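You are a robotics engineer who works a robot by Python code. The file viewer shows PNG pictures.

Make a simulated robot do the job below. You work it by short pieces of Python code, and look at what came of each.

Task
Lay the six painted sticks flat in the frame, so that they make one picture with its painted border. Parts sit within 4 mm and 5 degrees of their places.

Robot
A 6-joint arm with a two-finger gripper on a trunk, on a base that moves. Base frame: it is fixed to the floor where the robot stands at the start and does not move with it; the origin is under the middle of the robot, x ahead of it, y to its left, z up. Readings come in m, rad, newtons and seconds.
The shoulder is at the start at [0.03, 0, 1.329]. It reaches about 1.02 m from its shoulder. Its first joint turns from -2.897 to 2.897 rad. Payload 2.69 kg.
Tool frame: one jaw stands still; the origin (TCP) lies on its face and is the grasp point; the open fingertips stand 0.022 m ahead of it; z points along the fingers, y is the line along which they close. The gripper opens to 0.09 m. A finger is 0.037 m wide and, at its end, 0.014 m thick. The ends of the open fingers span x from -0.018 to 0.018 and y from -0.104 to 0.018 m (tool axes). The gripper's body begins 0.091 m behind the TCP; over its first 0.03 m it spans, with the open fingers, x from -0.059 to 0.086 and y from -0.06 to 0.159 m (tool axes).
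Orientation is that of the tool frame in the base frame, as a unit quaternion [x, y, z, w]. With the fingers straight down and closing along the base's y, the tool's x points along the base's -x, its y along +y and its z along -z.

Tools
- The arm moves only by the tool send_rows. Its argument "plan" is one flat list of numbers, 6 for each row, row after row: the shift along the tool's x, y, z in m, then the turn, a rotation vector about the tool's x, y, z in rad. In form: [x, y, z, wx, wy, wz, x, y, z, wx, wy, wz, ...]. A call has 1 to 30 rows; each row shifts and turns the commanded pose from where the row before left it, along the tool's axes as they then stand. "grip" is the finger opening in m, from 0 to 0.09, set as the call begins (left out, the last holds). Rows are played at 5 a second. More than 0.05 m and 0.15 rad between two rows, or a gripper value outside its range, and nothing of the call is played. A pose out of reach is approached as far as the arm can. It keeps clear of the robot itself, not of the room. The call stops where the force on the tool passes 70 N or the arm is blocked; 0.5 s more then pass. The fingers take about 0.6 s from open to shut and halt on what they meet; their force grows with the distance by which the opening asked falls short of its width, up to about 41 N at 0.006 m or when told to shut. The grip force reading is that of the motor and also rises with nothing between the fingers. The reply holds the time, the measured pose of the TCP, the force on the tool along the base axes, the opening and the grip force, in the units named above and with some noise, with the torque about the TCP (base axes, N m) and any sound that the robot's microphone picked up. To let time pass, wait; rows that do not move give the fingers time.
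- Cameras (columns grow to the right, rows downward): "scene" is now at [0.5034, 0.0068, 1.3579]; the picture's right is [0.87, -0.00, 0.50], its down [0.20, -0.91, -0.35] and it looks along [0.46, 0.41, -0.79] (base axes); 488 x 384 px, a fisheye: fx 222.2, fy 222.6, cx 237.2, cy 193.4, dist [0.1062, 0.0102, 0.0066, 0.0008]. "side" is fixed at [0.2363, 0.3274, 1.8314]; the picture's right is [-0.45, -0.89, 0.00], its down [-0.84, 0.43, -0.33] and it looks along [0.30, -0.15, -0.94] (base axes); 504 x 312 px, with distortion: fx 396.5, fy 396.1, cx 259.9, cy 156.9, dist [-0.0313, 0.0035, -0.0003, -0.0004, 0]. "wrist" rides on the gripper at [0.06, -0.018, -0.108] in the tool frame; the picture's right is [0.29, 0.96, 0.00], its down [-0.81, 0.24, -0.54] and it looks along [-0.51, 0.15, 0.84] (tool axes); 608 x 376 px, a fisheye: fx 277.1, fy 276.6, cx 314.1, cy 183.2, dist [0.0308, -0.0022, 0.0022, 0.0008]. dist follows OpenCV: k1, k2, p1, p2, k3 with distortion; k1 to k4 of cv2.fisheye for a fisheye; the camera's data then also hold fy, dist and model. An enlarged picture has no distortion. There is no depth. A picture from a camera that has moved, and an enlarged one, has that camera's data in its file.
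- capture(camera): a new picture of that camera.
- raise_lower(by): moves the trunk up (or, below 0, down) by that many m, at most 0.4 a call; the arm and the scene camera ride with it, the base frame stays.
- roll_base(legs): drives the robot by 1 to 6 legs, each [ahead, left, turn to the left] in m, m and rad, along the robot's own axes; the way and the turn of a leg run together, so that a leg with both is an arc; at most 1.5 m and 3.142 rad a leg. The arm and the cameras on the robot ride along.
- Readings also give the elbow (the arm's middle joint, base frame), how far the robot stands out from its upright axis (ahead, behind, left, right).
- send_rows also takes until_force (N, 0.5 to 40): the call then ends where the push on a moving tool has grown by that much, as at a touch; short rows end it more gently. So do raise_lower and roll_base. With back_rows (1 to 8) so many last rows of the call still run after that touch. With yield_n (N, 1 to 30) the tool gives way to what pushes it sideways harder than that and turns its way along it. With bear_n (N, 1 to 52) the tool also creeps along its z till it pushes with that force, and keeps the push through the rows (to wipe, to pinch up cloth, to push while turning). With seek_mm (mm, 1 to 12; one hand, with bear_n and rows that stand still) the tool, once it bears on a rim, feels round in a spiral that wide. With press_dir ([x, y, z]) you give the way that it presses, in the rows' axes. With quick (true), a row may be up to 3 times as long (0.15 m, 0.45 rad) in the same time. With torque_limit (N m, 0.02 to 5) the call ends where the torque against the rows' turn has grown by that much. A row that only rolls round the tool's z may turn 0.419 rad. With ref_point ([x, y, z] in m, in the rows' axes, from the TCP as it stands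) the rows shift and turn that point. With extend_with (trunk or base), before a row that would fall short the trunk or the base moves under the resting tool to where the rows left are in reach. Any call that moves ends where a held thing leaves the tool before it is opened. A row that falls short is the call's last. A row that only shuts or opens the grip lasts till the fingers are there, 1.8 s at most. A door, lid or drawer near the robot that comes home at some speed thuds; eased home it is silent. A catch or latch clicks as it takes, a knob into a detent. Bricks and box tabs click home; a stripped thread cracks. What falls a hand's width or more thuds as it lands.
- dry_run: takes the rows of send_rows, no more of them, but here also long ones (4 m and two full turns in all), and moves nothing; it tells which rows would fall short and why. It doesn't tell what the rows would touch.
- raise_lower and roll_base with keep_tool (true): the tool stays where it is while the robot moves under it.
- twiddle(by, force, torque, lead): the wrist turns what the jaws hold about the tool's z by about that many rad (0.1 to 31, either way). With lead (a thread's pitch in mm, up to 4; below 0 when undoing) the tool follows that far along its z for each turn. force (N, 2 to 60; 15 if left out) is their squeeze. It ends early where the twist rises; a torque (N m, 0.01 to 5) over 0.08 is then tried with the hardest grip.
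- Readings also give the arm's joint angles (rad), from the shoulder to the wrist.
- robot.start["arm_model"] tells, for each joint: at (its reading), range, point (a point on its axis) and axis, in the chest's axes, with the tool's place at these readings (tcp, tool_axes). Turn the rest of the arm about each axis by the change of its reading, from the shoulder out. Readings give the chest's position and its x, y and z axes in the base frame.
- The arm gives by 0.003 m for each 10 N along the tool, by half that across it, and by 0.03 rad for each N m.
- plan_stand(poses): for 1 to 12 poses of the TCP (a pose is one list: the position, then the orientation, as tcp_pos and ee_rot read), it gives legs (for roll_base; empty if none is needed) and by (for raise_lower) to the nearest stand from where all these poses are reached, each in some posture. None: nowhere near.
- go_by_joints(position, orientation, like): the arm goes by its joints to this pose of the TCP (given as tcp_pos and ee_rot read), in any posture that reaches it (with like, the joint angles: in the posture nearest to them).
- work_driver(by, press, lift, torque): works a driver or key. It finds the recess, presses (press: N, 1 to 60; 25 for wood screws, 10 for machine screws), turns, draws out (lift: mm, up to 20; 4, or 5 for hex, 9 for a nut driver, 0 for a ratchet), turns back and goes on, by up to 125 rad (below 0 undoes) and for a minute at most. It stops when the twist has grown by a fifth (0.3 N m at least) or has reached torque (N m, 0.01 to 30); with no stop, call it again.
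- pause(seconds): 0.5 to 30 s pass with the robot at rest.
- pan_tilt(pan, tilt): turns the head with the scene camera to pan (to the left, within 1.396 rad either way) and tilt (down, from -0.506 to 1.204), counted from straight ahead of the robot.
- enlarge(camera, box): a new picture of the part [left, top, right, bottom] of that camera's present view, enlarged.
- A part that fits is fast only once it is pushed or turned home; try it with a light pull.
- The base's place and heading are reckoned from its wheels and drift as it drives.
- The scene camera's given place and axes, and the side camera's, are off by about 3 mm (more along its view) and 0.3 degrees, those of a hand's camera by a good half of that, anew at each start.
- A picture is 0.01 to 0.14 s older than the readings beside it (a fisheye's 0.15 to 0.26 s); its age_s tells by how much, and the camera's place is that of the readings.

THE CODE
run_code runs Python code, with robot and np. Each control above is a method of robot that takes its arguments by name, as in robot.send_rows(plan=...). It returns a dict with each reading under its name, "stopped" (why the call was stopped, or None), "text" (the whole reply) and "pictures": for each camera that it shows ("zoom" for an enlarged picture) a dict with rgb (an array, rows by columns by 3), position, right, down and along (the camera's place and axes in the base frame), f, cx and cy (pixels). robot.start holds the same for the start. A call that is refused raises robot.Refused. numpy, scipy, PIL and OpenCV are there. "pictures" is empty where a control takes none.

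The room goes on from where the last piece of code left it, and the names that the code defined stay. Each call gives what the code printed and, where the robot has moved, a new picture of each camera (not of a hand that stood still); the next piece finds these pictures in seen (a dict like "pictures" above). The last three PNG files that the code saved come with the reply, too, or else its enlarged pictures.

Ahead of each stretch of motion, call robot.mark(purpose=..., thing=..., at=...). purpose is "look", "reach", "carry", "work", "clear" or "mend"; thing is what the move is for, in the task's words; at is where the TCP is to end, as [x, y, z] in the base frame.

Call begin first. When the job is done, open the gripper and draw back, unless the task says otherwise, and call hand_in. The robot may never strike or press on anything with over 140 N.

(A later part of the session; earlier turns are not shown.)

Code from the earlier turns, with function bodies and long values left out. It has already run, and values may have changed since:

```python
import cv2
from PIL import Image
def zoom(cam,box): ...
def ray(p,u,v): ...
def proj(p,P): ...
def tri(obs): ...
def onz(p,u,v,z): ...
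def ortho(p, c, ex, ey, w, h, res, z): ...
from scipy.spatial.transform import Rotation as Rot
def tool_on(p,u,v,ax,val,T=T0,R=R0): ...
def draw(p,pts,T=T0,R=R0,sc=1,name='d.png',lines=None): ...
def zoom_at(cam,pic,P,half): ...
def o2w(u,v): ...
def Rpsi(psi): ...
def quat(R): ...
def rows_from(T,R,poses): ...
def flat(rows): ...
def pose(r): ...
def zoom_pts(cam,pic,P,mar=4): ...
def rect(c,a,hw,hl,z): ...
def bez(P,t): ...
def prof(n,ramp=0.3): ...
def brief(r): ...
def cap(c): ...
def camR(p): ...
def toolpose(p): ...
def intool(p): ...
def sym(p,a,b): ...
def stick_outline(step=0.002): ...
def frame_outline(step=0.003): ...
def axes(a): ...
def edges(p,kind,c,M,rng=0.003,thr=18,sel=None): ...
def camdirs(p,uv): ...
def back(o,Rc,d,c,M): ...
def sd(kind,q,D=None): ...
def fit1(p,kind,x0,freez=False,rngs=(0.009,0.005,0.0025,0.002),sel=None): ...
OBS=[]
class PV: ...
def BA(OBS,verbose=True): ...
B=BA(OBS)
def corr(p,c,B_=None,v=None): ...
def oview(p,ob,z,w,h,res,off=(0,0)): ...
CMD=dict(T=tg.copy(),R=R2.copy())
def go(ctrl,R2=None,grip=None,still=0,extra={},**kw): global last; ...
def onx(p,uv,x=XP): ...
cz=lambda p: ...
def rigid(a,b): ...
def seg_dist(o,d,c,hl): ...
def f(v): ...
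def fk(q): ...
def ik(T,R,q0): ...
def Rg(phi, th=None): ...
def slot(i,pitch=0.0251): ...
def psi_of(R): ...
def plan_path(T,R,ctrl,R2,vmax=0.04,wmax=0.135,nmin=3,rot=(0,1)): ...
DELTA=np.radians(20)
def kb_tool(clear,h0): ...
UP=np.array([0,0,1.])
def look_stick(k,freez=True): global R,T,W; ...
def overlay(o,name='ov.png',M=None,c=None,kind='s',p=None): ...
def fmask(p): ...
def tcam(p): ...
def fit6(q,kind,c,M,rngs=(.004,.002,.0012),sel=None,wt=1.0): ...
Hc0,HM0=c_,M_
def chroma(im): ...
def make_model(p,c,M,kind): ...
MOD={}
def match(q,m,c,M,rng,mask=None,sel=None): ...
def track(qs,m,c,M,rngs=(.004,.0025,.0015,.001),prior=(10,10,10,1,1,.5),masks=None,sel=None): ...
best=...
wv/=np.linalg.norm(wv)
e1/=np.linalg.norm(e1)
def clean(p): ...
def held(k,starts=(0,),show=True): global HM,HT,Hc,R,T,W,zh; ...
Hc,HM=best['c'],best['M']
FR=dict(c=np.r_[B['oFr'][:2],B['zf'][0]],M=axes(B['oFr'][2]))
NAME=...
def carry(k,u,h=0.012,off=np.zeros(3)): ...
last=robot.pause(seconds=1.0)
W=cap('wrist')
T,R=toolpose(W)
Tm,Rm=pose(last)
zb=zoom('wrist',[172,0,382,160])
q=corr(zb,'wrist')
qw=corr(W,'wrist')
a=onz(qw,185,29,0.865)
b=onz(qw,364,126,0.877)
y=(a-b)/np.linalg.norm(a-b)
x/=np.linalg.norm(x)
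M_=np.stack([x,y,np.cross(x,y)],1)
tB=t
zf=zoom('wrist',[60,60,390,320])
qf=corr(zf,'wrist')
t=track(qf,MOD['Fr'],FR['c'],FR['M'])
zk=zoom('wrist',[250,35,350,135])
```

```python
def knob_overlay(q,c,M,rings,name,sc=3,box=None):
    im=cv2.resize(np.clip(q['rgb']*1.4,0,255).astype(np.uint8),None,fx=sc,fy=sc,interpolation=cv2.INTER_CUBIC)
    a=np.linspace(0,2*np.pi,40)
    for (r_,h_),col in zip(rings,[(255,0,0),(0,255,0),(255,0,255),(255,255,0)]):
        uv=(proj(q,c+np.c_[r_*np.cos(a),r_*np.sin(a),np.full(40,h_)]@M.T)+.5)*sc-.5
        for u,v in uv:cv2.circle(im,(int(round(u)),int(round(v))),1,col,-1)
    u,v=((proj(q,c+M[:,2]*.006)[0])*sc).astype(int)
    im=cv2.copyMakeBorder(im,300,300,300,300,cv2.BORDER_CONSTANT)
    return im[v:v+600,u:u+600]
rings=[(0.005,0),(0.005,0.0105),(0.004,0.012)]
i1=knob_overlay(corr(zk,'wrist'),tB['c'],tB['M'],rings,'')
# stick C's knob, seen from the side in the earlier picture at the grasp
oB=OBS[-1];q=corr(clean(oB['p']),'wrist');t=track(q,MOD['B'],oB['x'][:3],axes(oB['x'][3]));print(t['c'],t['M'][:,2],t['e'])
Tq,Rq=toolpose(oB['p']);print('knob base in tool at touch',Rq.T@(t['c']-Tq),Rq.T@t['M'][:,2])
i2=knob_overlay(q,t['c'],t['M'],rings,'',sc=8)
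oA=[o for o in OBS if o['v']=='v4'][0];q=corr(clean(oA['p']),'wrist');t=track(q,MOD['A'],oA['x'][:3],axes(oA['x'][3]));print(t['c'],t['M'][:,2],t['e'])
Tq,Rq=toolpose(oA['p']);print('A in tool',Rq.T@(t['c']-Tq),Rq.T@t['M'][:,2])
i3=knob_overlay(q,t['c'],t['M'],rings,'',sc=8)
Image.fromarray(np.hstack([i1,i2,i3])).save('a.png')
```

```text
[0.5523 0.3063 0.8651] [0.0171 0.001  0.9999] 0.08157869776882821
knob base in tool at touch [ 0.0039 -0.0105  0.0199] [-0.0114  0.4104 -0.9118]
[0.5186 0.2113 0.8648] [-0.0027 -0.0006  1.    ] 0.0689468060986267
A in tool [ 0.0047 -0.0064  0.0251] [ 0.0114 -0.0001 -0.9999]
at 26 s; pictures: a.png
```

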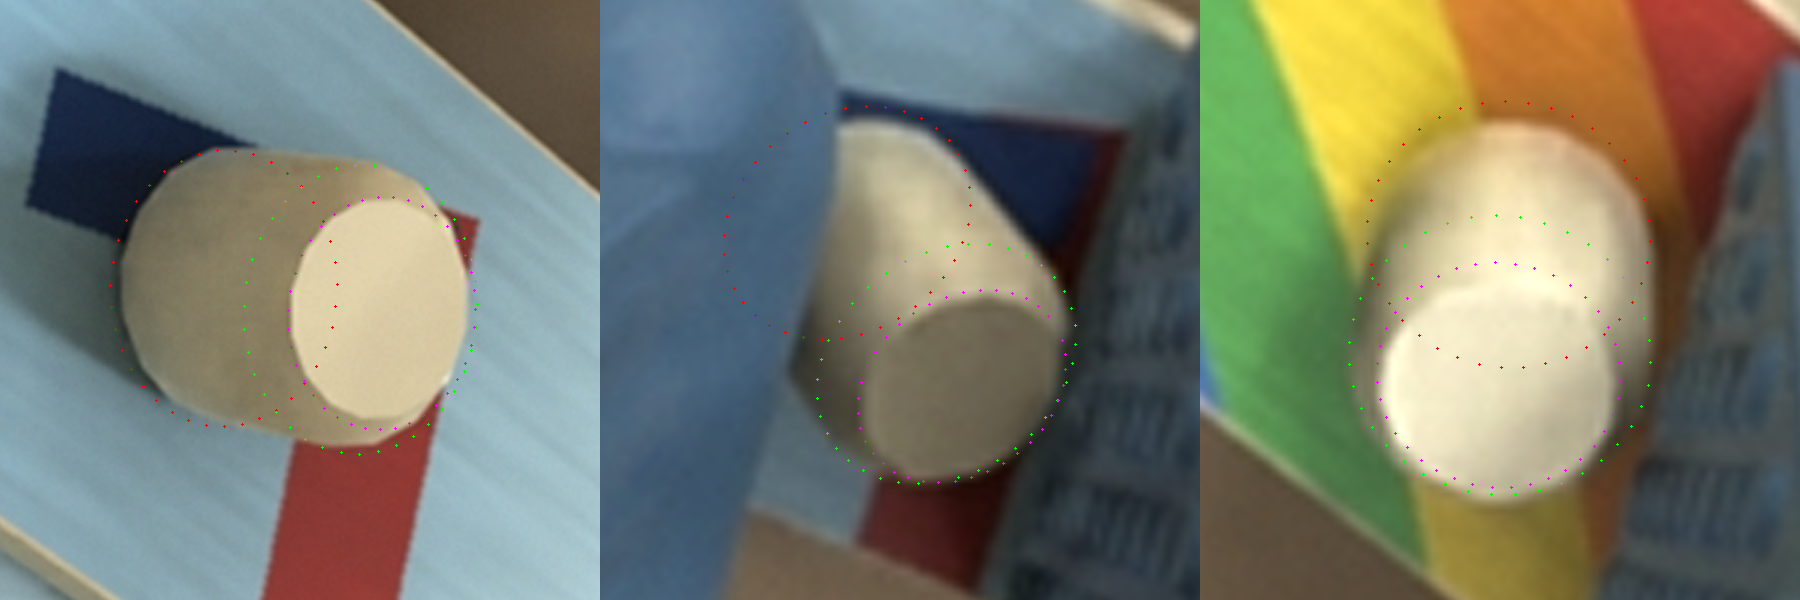

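```python
TH=np.radians(23);KX=0.003;ZT=0.0246
def kb_tool(clear,h0):
    zc=ZT-(0.010-h0)/np.cos(TH);s=-(0.005+clear)
    return np.array([KX,s*np.cos(TH)-0.010*np.sin(TH),zc+s*np.sin(TH)+0.010*np.cos(TH)])
def HMdes(): return Rg(np.pi+DELTA).T@axes(0.)
FR['c'][:2]=(FR['c'][:2]+[0.5391,0.4988])/2;FR['c'][2]=0.8703
R2=tB['M']@HMdes().T;n=tB['M'][:,2]
tg=tB['c']-R2@kb_tool(0.0013,0)+n*0.017+(CMD['T']-T)
print(kb_tool(0.0013,0),tg,CMD['T'])
rows,ps=plan_path(CMD['T'],CMD['R'],[tg+n*0.025,tg],R2,vmax=0.012,wmax=0.06);print(robot.dry_run(plan=flat(rows))['text'])
robot.mark(purpose='mend',thing=NAME['B'],at=tg.tolist())
go([tg+n*0.025,tg],R2,grip=0.013,vmax=0.012,wmax=0.06,still=3)
def see(k,c,M,show=True,prior=(10,10,10,1,1,.5),rngs=(.005,.003,.0015,.001)):
    # stick's pose in the tool frame, from a guess in the base frame
    global W,T,R,Hc,HM,HT
    W=cap('wrist');T,R=toolpose(W)
    c0,M0=R.T@(c-T),R.T@M
    qs=[]
    for lo,hi in((-.005,.082),(-.082,-.005)):
        qs.append(tcam(zoom_pts('wrist',W,c+np.array([[i*.019,j,0] for i in(-1,1) for j in(lo,hi)])@M.T,mar=2)))
    t=track(qs,MOD[k],c0,M0,prior=prior,rngs=rngs);Hc,HM,HT=t['c'],t['M'],t
    print('in tool',Hc,'depth %.4f'%(-Hc@HM[:,2]),'turn vs wanted',Rot.from_matrix(HMdes().T@HM).as_rotvec(),t['n'],t['N'],'%.2f'%t['e'],'world',T+R@Hc,'tcp err',T-CMD['T'])
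    if show:overlay(t,M=HM,c=Hc,p=qs[0])
see('B',tB['c'],tB['M'])
```

```text
[ 0.003  -0.0097  0.0205] [0.5388 0.3786 0.9141] [0.5524 0.4125 0.9416]
every row is in reach
10 rows; cmd [0.5388 0.3786 0.9141] t 28.0 stop None tcp [0.5386, 0.3779, 0.9152] psi 103.13 F [0.5, 0.4, -0.3] [0.01, -0.03, 0.0] gap 0.0128 0.1 j [-0.257, 0.855, 0.0, 1.784, 0.332, 0.937, -1.745]
in tool [ 0.0021 -0.016   0.0367] depth 0.0401 turn vs wanted [ 0.0007 -0.0167  0.0013] 208 208 0.07 world [0.5379 0.3838 0.8747] tcp err [ 0.0006 -0.0018  0.0001]
at 28 s; pictures: scene, wrist, side, ov.png
```

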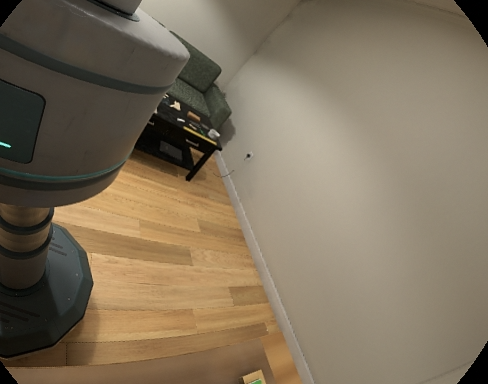

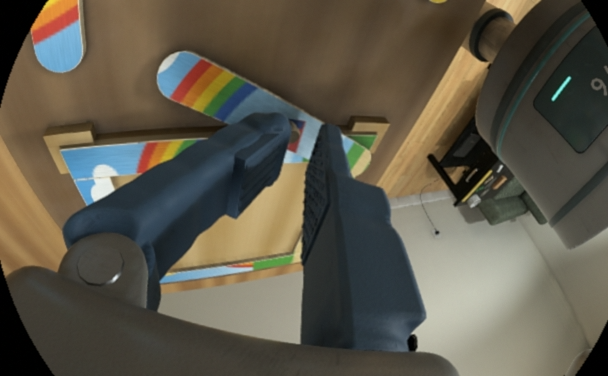

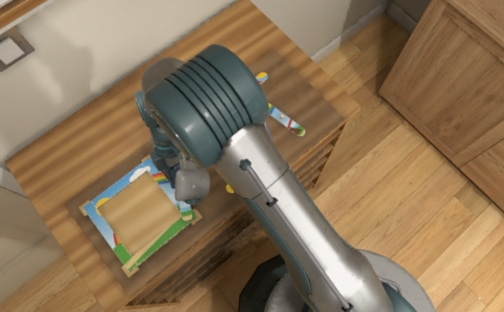

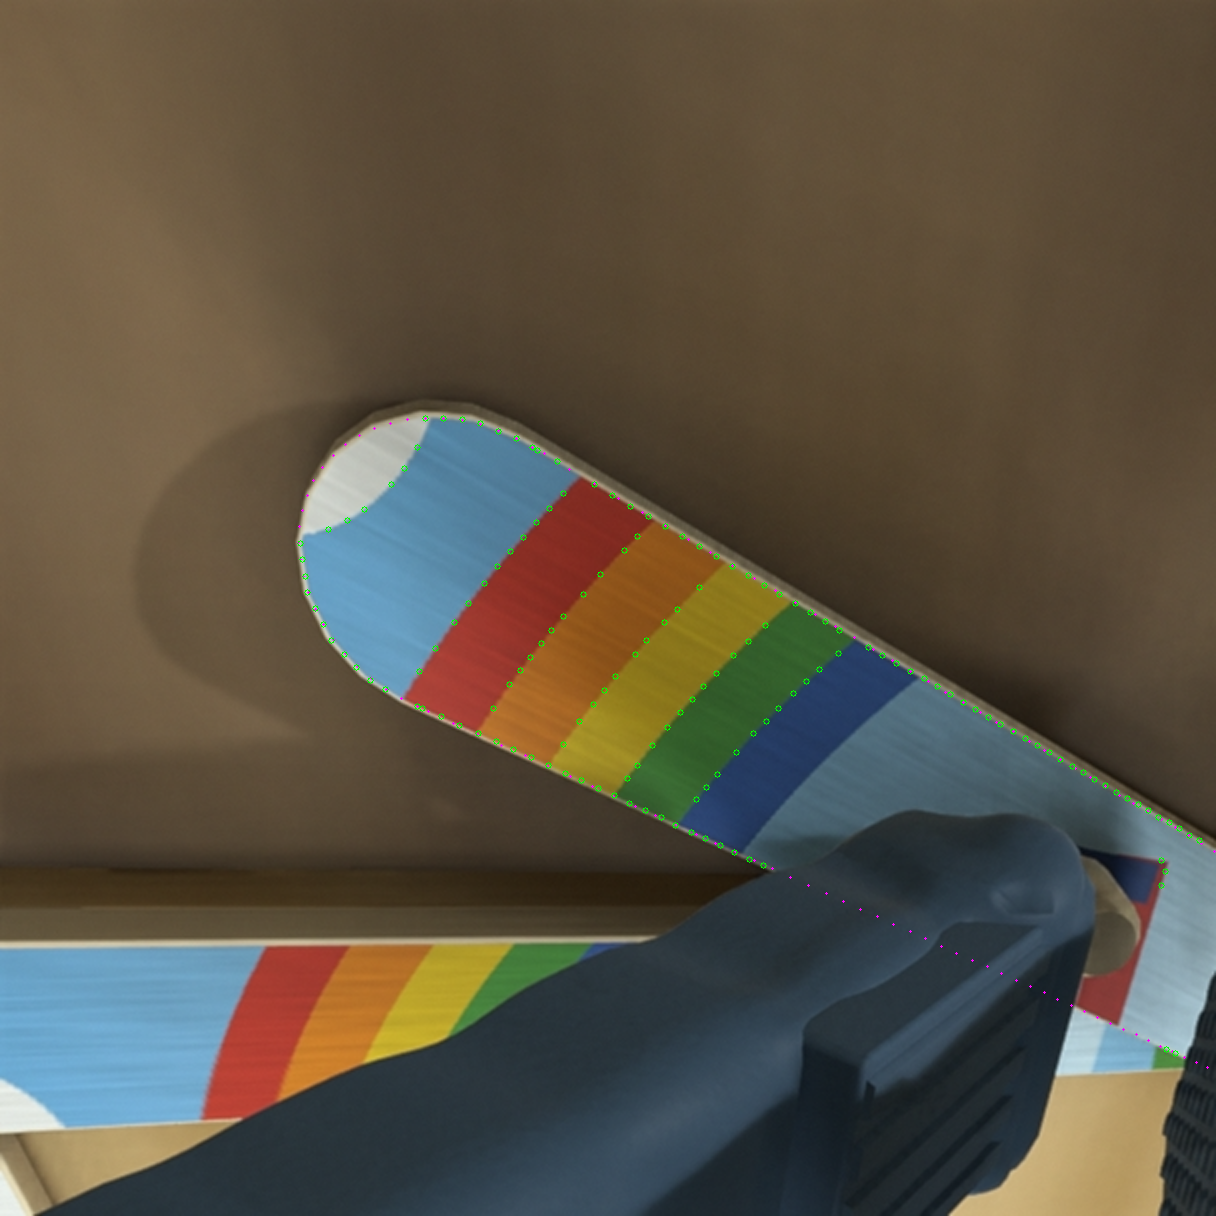

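```python
def descend(k,h0=-0.0008,clear=0.0014,purpose='reach'):
    Rm=CMD['R'];d=Rm@(Hc-kb_tool(clear,h0));n=Rm@HM[:,2];lat=d-n*(d@n)
    c,M=T+R@Hc,R@HM
    robot.mark(purpose=purpose,thing=NAME[k],at=(CMD['T']+d).tolist())
    go([CMD['T']+lat+n*(d@n)*.15,CMD['T']+lat+n*(d@n)*.3,CMD['T']+d],vmax=0.004,still=3)
    see(k,c,M)
descend('B',purpose='mend')
zg=zoom('wrist',[235,95,345,205]);Image.fromarray(zg['rgb']).save('zg.png')
```

```text
10 rows; cmd [0.5367 0.3835 0.8966] t 30.1 stop None tcp [0.5355, 0.383, 0.897] psi 103.13 F [-0.3, 0.0, 0.5] [0.03, -0.17, -0.38] gap 0.0128 0.0 j [-0.269, 0.887, 0.0, 1.778, 0.344, 0.911, -1.751]
in tool [ 0.0039 -0.0105  0.0203] depth 0.0228 turn vs wanted [ 0.0009 -0.0165  0.0011] 200 200 0.06 world [0.5382 0.3843 0.8736] tcp err [ 0.0005 -0.0007  0.0001]
at 30 s; pictures: scene, wrist, side, ov.png, zg.png
```

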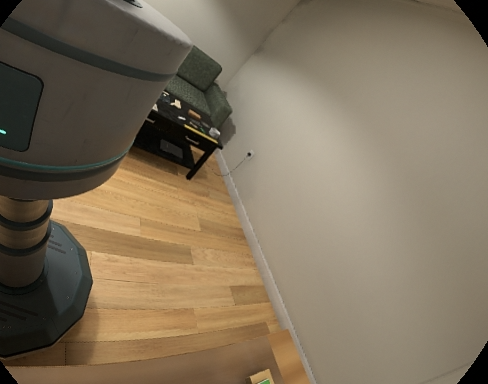

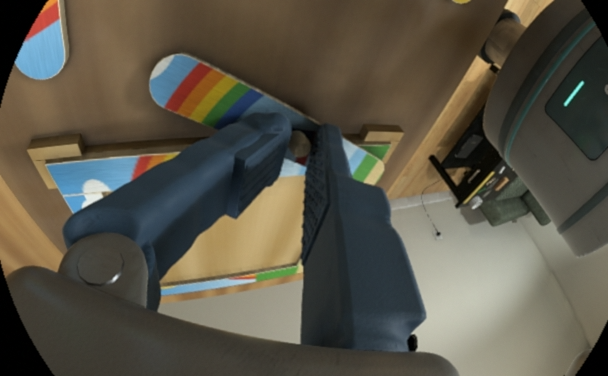

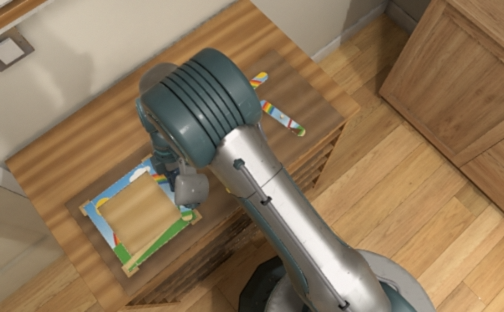

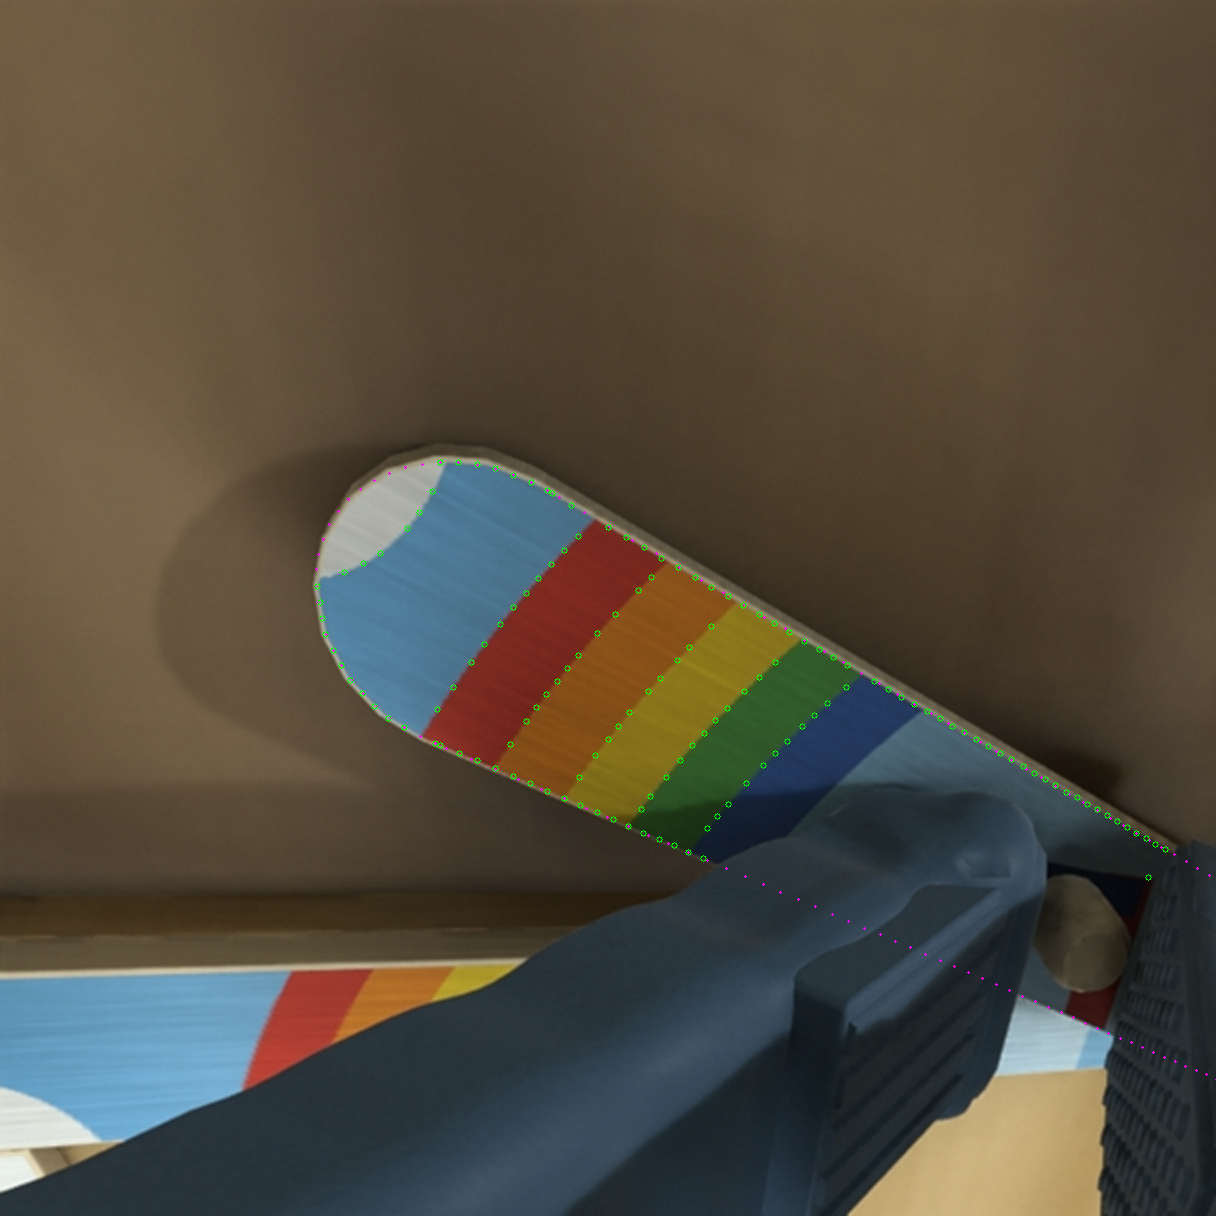

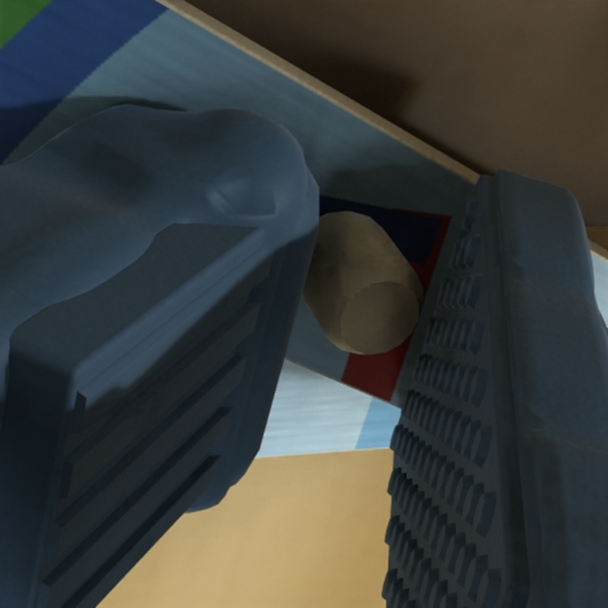

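```python
c,M=T+R@Hc,R@HM
d=CMD['R']@(Hc-kb_tool(0.0012,-0.0017))
robot.mark(purpose='mend',thing=NAME['B'],at=(CMD['T']+d).tolist())
go([CMD['T']+d],nmin=2,still=2)
see('B',c,M,show=False)
go([CMD['T']],nmin=1,grip=0.0065,still=3)
see('B',c,M)
zg=zoom('wrist',[235,95,345,205]);Image.fromarray(zg['rgb']).save('zg.png')
```

```text
4 rows; cmd [0.537  0.3831 0.8946] t 31.0 stop None tcp [0.537, 0.3813, 0.8964] psi 103.32 F [0.6, 1.7, 3.7] [0.66, 0.96, 5.16] gap 0.0128 0.1 j [-0.264, 0.887, 0.0, 1.782, 0.353, 0.902, -1.766]
in tool [ 0.0036 -0.0088  0.0202] depth 0.0221 turn vs wanted [-0.0027 -0.0162  0.0006] 202 202 0.06 world [0.5369 0.3836 0.8756] tcp err [ 0.0004 -0.0012  0.0032]
4 rows; cmd [0.537  0.3831 0.8946] t 32.4 stop None tcp [0.5365, 0.382, 0.895] psi 103.41 F [0.6, -0.7, 2.2] [0.55, 0.2, 2.29] gap 0.007 25.3 j [-0.265, 0.888, 0.0, 1.782, 0.349, 0.902, -1.766]
in tool [ 0.0032 -0.0078  0.0198] depth 0.0214 turn vs wanted [ 0.0017 -0.0239 -0.0073] 200 200 0.06 world [0.5361 0.3828 0.8748] tcp err [ 0.0004 -0.002   0.0016]
at 32 s; pictures: scene, wrist, side, ov.png, zg.png
```

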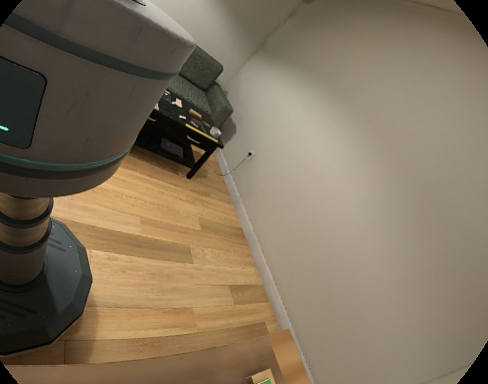

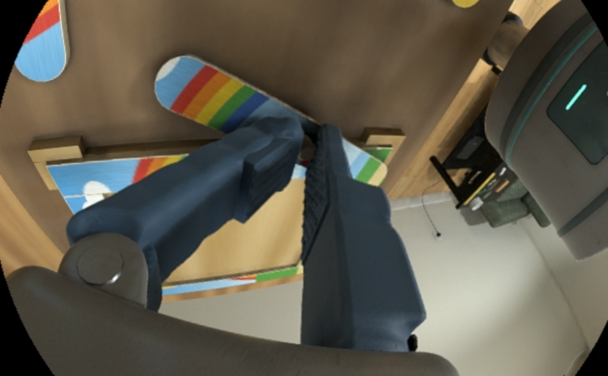

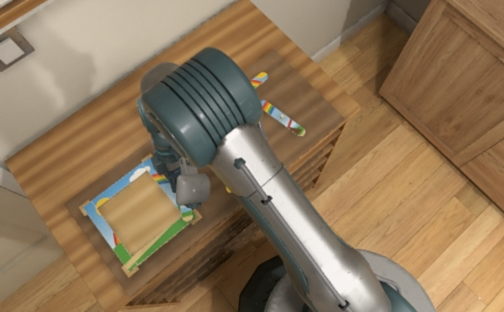

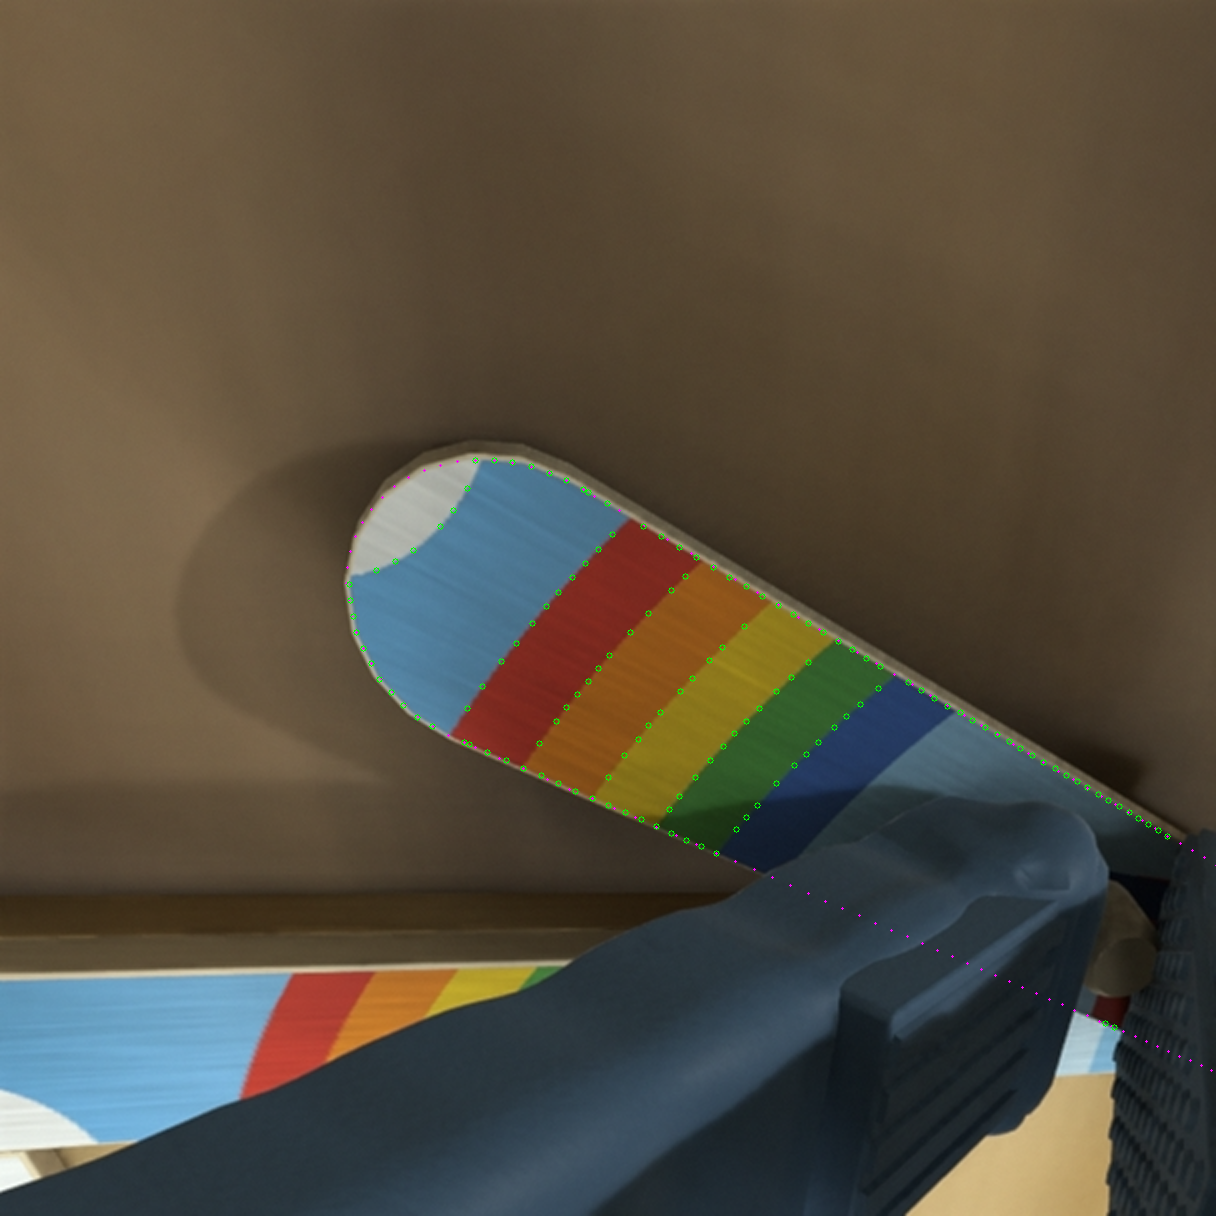

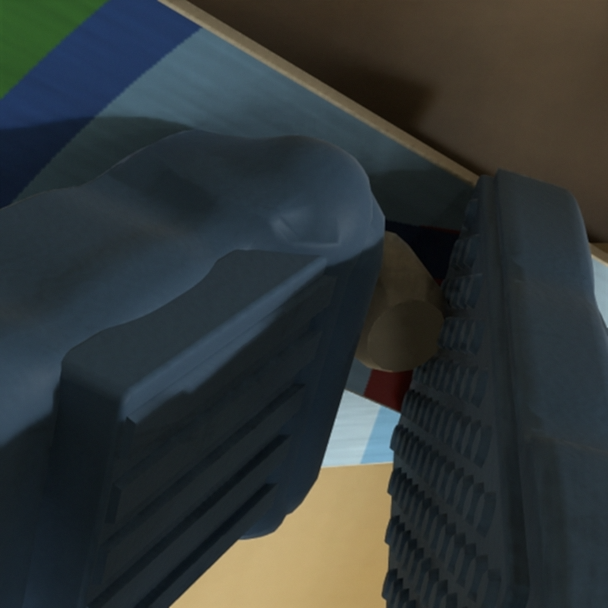

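```python
Hc0,HM0=Hc.copy(),HM.copy()
def edge_z(): # where the knob's shoulder meets the fixed jaw
    n=HM[:,2];s=np.array([0,1.,0])-n*n[1];s/=np.linalg.norm(s);return Hc+n*.010+s*.005, np.degrees(np.arctan2(n[1],-n[2]))
print(edge_z())
c=CMD['T']+CMD['R']@Hc
R2=axes(np.radians(-5))@HM.T;tg=c+[0.004,0.006,0.018]-R2@Hc
robot.mark(purpose='mend',thing=NAME['B'],at=tg.tolist())
go([CMD['T']+UP*0.012,tg],R2,vmax=0.005,wmax=0.05,rot=(0.15,1),still=2)
held('B',starts=(0,.06,.12));print(edge_z())
```

```text
(array([0.003 , 0.0007, 0.0125]), np.float64(22.617551812030722))
11 rows; cmd [0.5393 0.3934 0.9125] t 34.7 stop None tcp [0.5392, 0.392, 0.9126] psi 105.92 F [0.5, 0.0, -0.2] [-0.44, -0.01, 0.52] gap 0.0067 24.5 j [-0.386, 0.848, 0.0, 1.765, 0.089, 0.913, -1.525]
held [ 0.003  -0.0093  0.0198] turn since grip [ 0.1431  0.0666 -0.0283] 174 174 0.07 mean res -0.02 normal [-0.152  -0.0567  0.9868]
(array([0.0029, 0.0002, 0.0139]), np.float64(31.644994230779215))
at 35 s; pictures: scene, wrist, side, ov.png
```

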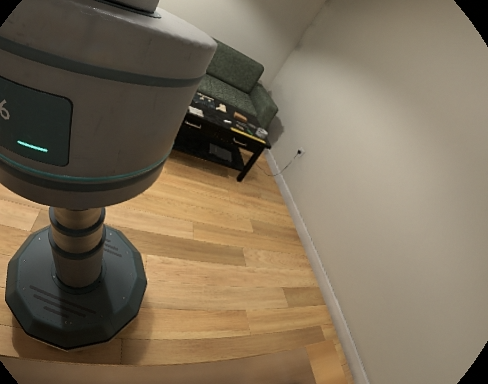

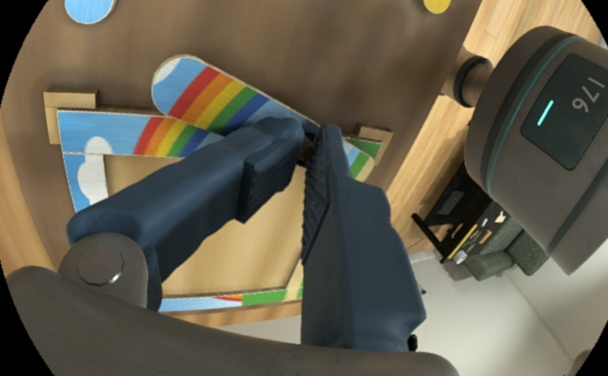

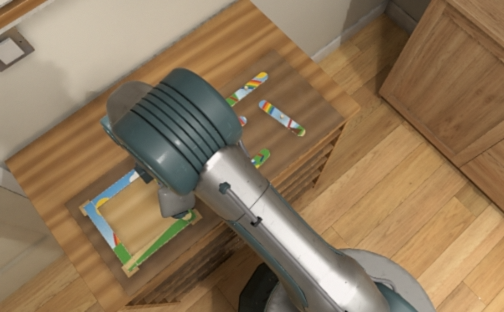

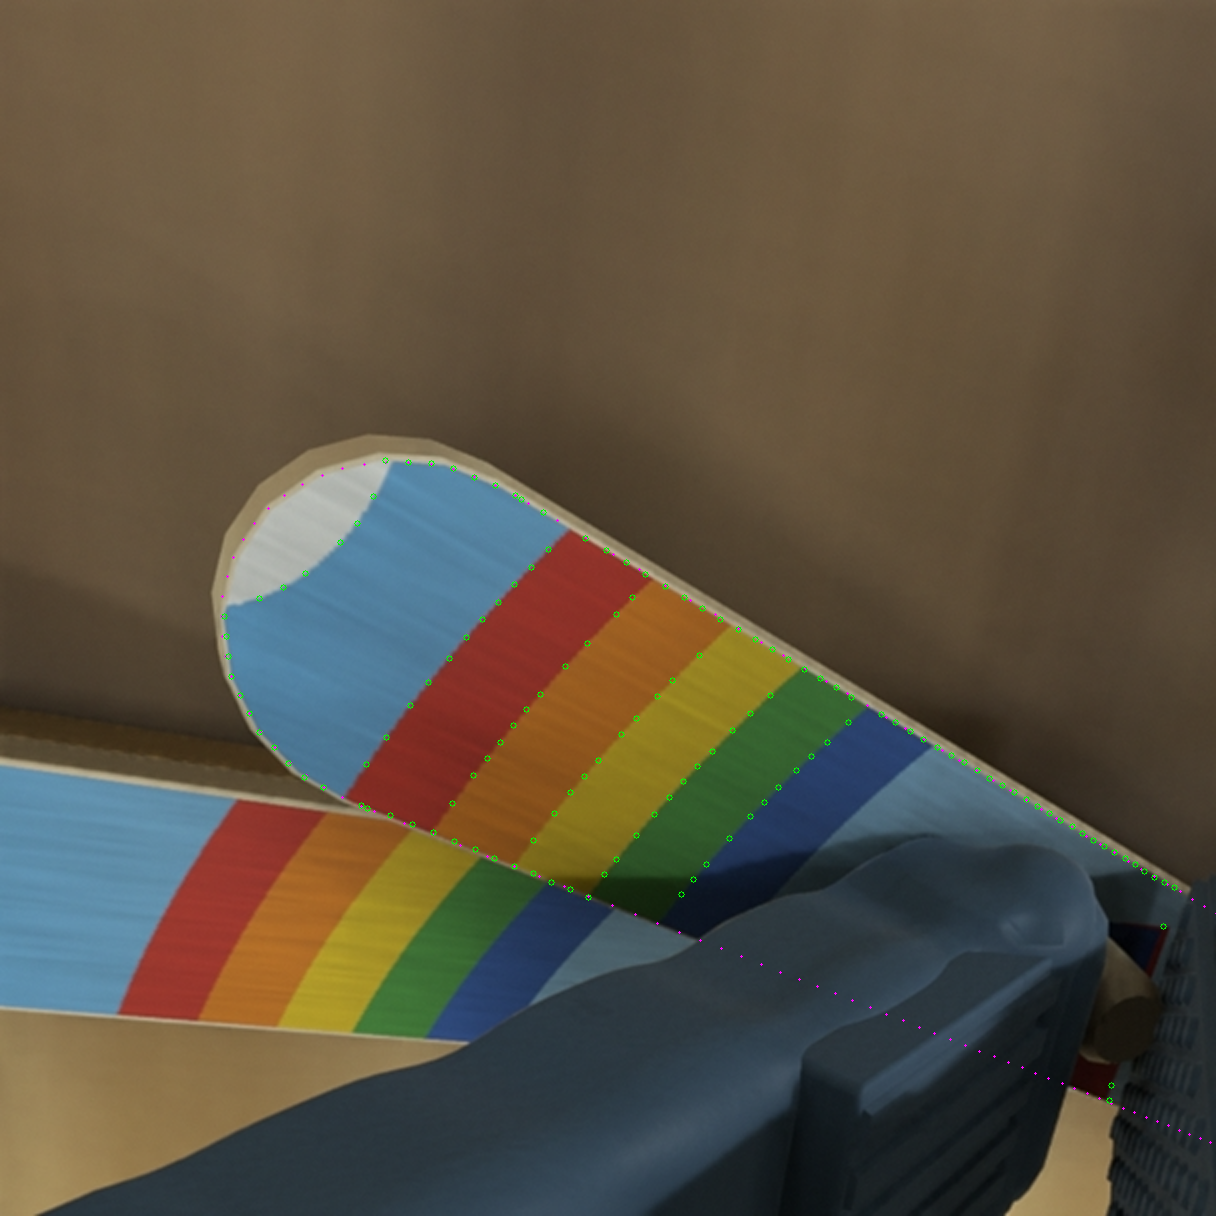

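```python
Hc0,HM0=Hc.copy(),HM.copy()
R2=FR['M']@HM.T;tg=FR['c']+FR['M'][:,0]*0.061+UP*0.009-R2@Hc
robot.mark(purpose='carry',thing=NAME['B'],at=tg.tolist())
go([CMD['T']+UP*0.004,tg+UP*0.016,tg],R2,vmax=0.01,wmax=0.06,rot=(0,.85),still=3)
held('B',show=False);print(edge_z())
def stick_mask(q,c,M,grow=0.0015):
    P,N=stick_outline();Q=P+N*grow
    pts=np.vstack([c+Q@M[:,:2].T,c+Q@M[:,:2].T-M[:,2]*0.0045,c+M[:,2]*.013])
    m=np.zeros(q['rgb'].shape[:2],np.uint8);cv2.fillConvexPoly(m,cv2.convexHull(np.round(proj(q,pts)).astype(np.int32)),1);return m
def see_frame(holding=True,show=True):
    global Fc,FM,qF,FT
    zs=[zoom('wrist',[60,0,260,200]),zoom('wrist',[240,20,440,220]),zoom('wrist',[150,190,310,350])]
    qF=[tcam(z) for z in zs]
    mk=[stick_mask(q,Hc,HM) for q in qF] if holding else None
    t=track(qF,MOD['Fr'],R.T@(FR['c']-T),R.T@FR['M'],masks=mk,rngs=(.005,.003,.0015,.001));Fc,FM,FT=t['c'],t['M'],t
    print('frame world',T+R@Fc,Rot.from_matrix(FR['M'].T@R@FM).as_rotvec(),t['n'],t['N'],'%.2f'%t['e'],'tcp err',T-CMD['T'])
    if holding:print('stick in frame (mm)',FM.T@(Hc-Fc)*1000,'pitch,roll,yaw',Rot.from_matrix(FM.T@HM).as_rotvec())
    if show:
        ims=[]
        for q in qF[:2]:
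            im=q['rgb'].copy();P,_=frame_outline()
            for u,v in proj(q,Fc+P@FM[:,:2].T):
                if abs(u)<2000 and abs(v)<2000: cv2.circle(im,(int(round(u)),int(round(v))),1,(255,0,255),-1)
            ims.append(im)
        Image.fromarray(np.hstack(ims)).save('fr.png')
see_frame()
```

```text
14 rows; cmd [0.5542 0.4423 0.9011] t 37.6 stop None tcp [0.5535, 0.443, 0.9021] psi 125.89 F [-0.6, 1.1, 0.4] [-0.22, 0.2, -0.26] gap 0.0067 24.5 j [-0.518, 1.014, 0.0, 1.471, -0.042, 1.203, -1.648]
held [ 0.0029 -0.0093  0.0201] turn since grip [-0.0025  0.0031 -0.0022] 170 170 0.07 mean res -0.02 normal [ 0.0021 -0.0045  1.    ]
(array([0.0028, 0.0002, 0.0142]), np.float64(31.57830681430407))
frame world [0.5397 0.4979 0.8692] [-0.0003 -0.0006  0.0022] 731 735 0.17 tcp err [0.0012 0.0001 0.0003]
stick in frame (mm) [61.048   0.5043 10.1243] pitch,roll,yaw [-0.0008  0.0055 -0.0072]
at 38 s; pictures: scene, wrist, side, fr.png
```

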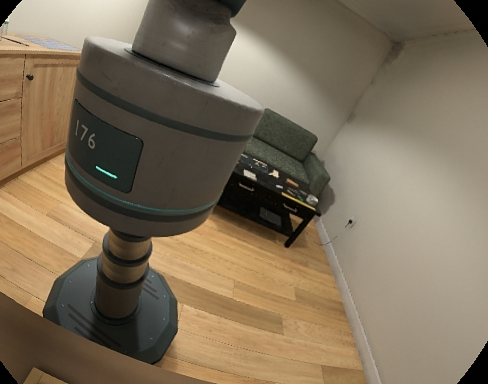

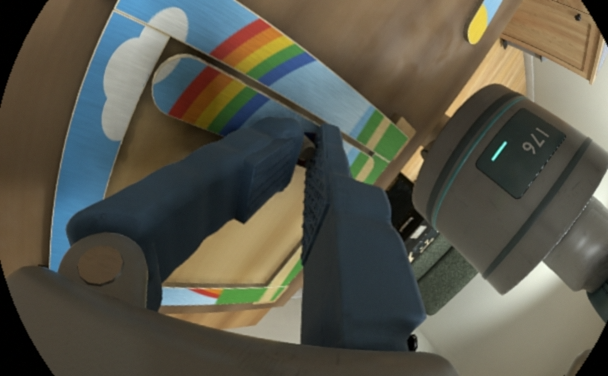

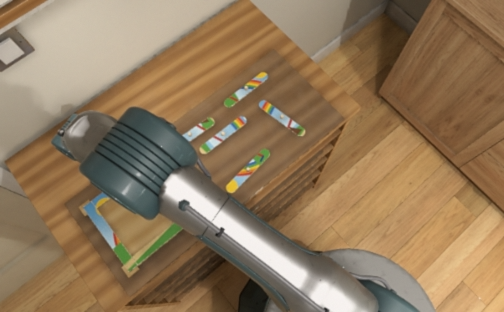

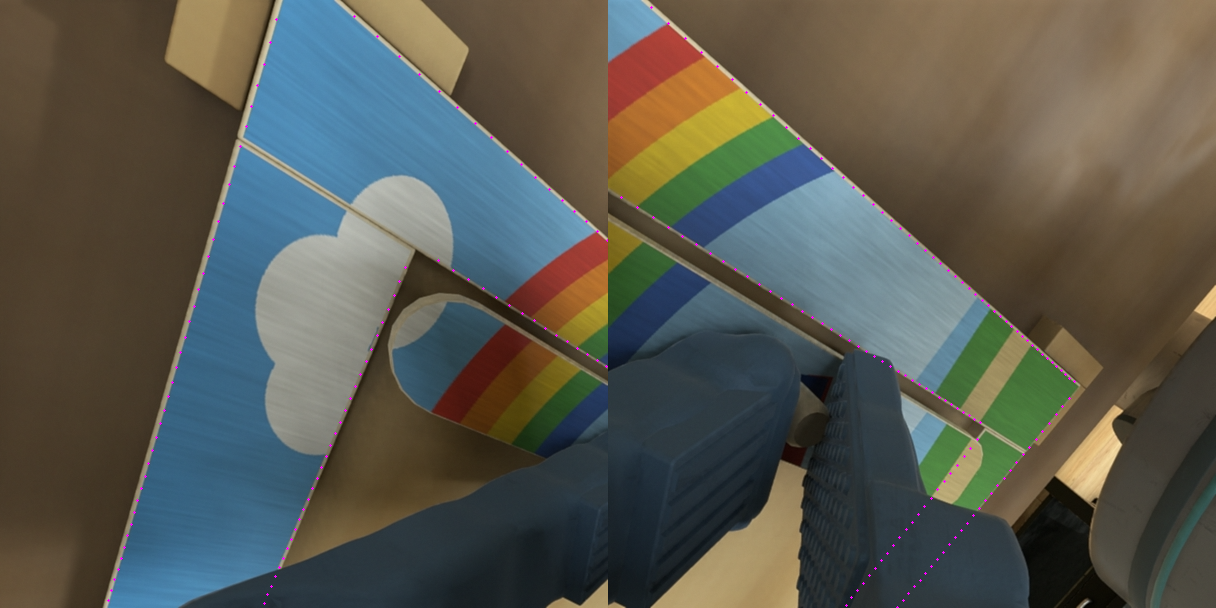

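```python
def to_frame(u,v,z,yaw=0.0,level=1.0):
    # commanded pose that brings the held stick to (u,v,z) in the frame
    e=Rot.from_matrix(FM.T@HM).as_rotvec()
    dR=FM@Rot.from_rotvec([-e[0]*level,-e[1]*level,yaw-e[2]]).as_matrix()@FM.T
    dT=Fc+FM@np.array([u,v,z])-dR@Hc
    return CMD['T']+CMD['R']@dT,CMD['R']@dR
def lower(k,u,v,z,vmax=0.003,still=3,**kw):
    tg,R2=to_frame(u,v,z,**kw);d=tg-CMD['T']
    robot.mark(purpose='carry',thing=NAME[k],at=tg.tolist())
    go([CMD['T']+d*[1,1,.1],CMD['T']+d*[1,1,.2],tg],R2,vmax=vmax,rot=(0,.4),still=still)
    held(k,show=False);print(edge_z());see_frame()
lower('B',0.0622,0.0,0.0008)
```

```text
8 rows; cmd [0.5539 0.4411 0.8917] t 39.3 stop None tcp [0.5539, 0.4422, 0.8919] psi 126.36 F [-1.5, 0.1, 2.8] [-0.56, 0.21, 2.89] gap 0.0067 24.2 j [-0.518, 1.031, 0.0, 1.468, -0.049, 1.192, -1.651]
held [ 0.003  -0.0092  0.02  ] turn since grip [-0.0033  0.0003 -0.0028] 175 175 0.07 mean res -0.02 normal [0.0037 0.0004 1.    ]
(array([0.0029, 0.0003, 0.0141]), np.float64(31.474999766323187))
frame world [0.5401 0.4973 0.8701] [ 0.0005 -0.0006  0.0009] 623 629 0.16 tcp err [ 0.0011 -0.0011  0.0012]
stick in frame (mm) [62.6947 -0.5916  0.9076] pitch,roll,yaw [-0.0042  0.0012  0.0005]
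at 39 s; pictures: scene, wrist, side, fr.png
```

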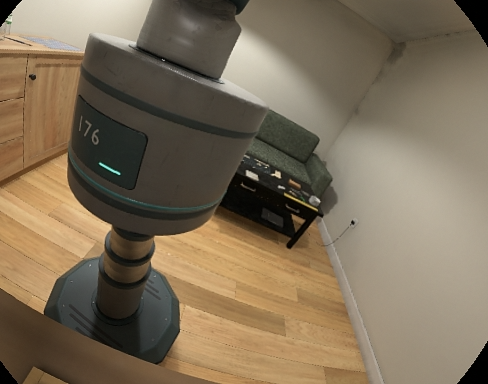

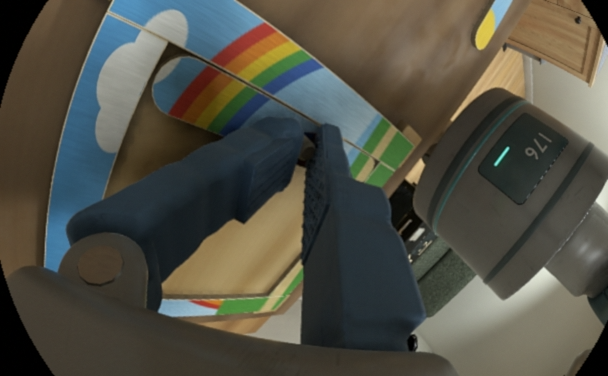

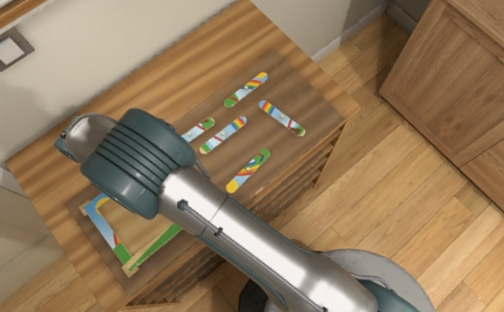

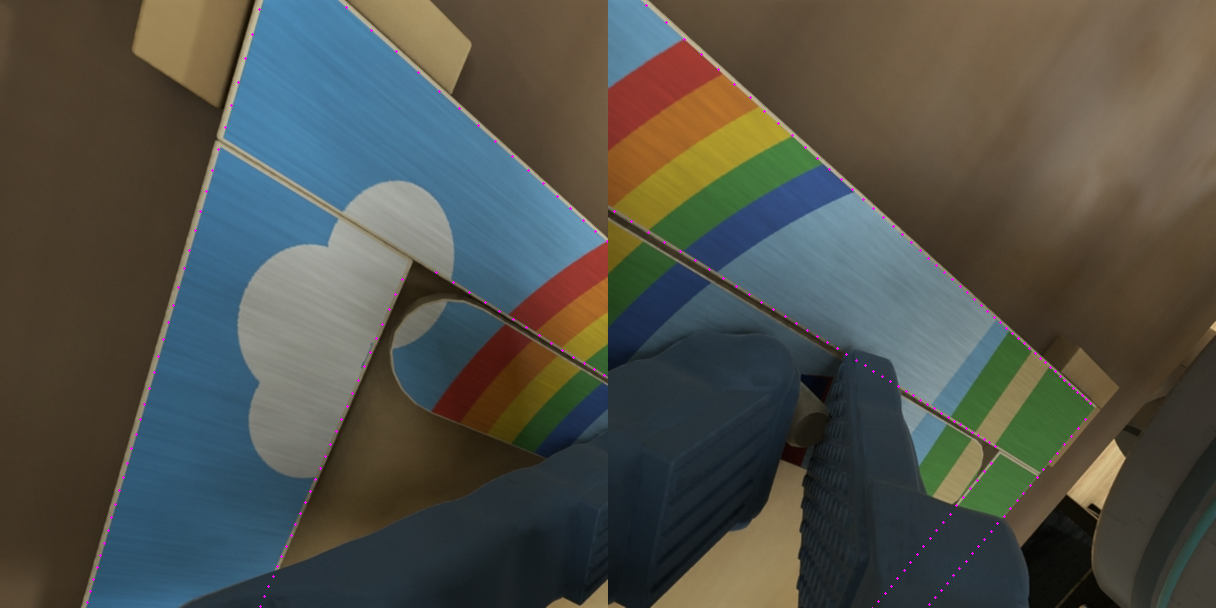

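```python
def ortho3(q,c,M,u0,v0,w,h,res):
    U,V=np.meshgrid(u0+(np.arange(w)-(w-1)/2)*res,v0-(np.arange(h)-(h-1)/2)*res)
    uv=proj(q,c+np.c_[U.ravel(),V.ravel()]@M[:,:2].T).reshape(h,w,2).astype(np.float32)
    return cv2.remap(q['rgb'],uv[...,0],uv[...,1],cv2.INTER_CUBIC)
za=zoom('wrist',[135,25,235,125]);zb=zoom('wrist',[325,115,405,195])
i1=ortho3(tcam(za),Fc,FM,0.065,0.062,600,600,0.00006);i2=ortho3(tcam(zb),Fc,FM,0.065,-0.062,600,600,0.00006)
Image.fromarray(np.clip(np.hstack([i1,i2])*1.3,0,255).astype(np.uint8)).save('a.png')
Image.fromarray(np.hstack([za['rgb'],zb['rgb']])).save('b.png')
```

```text
at 39 s; pictures: a.png, b.png
```

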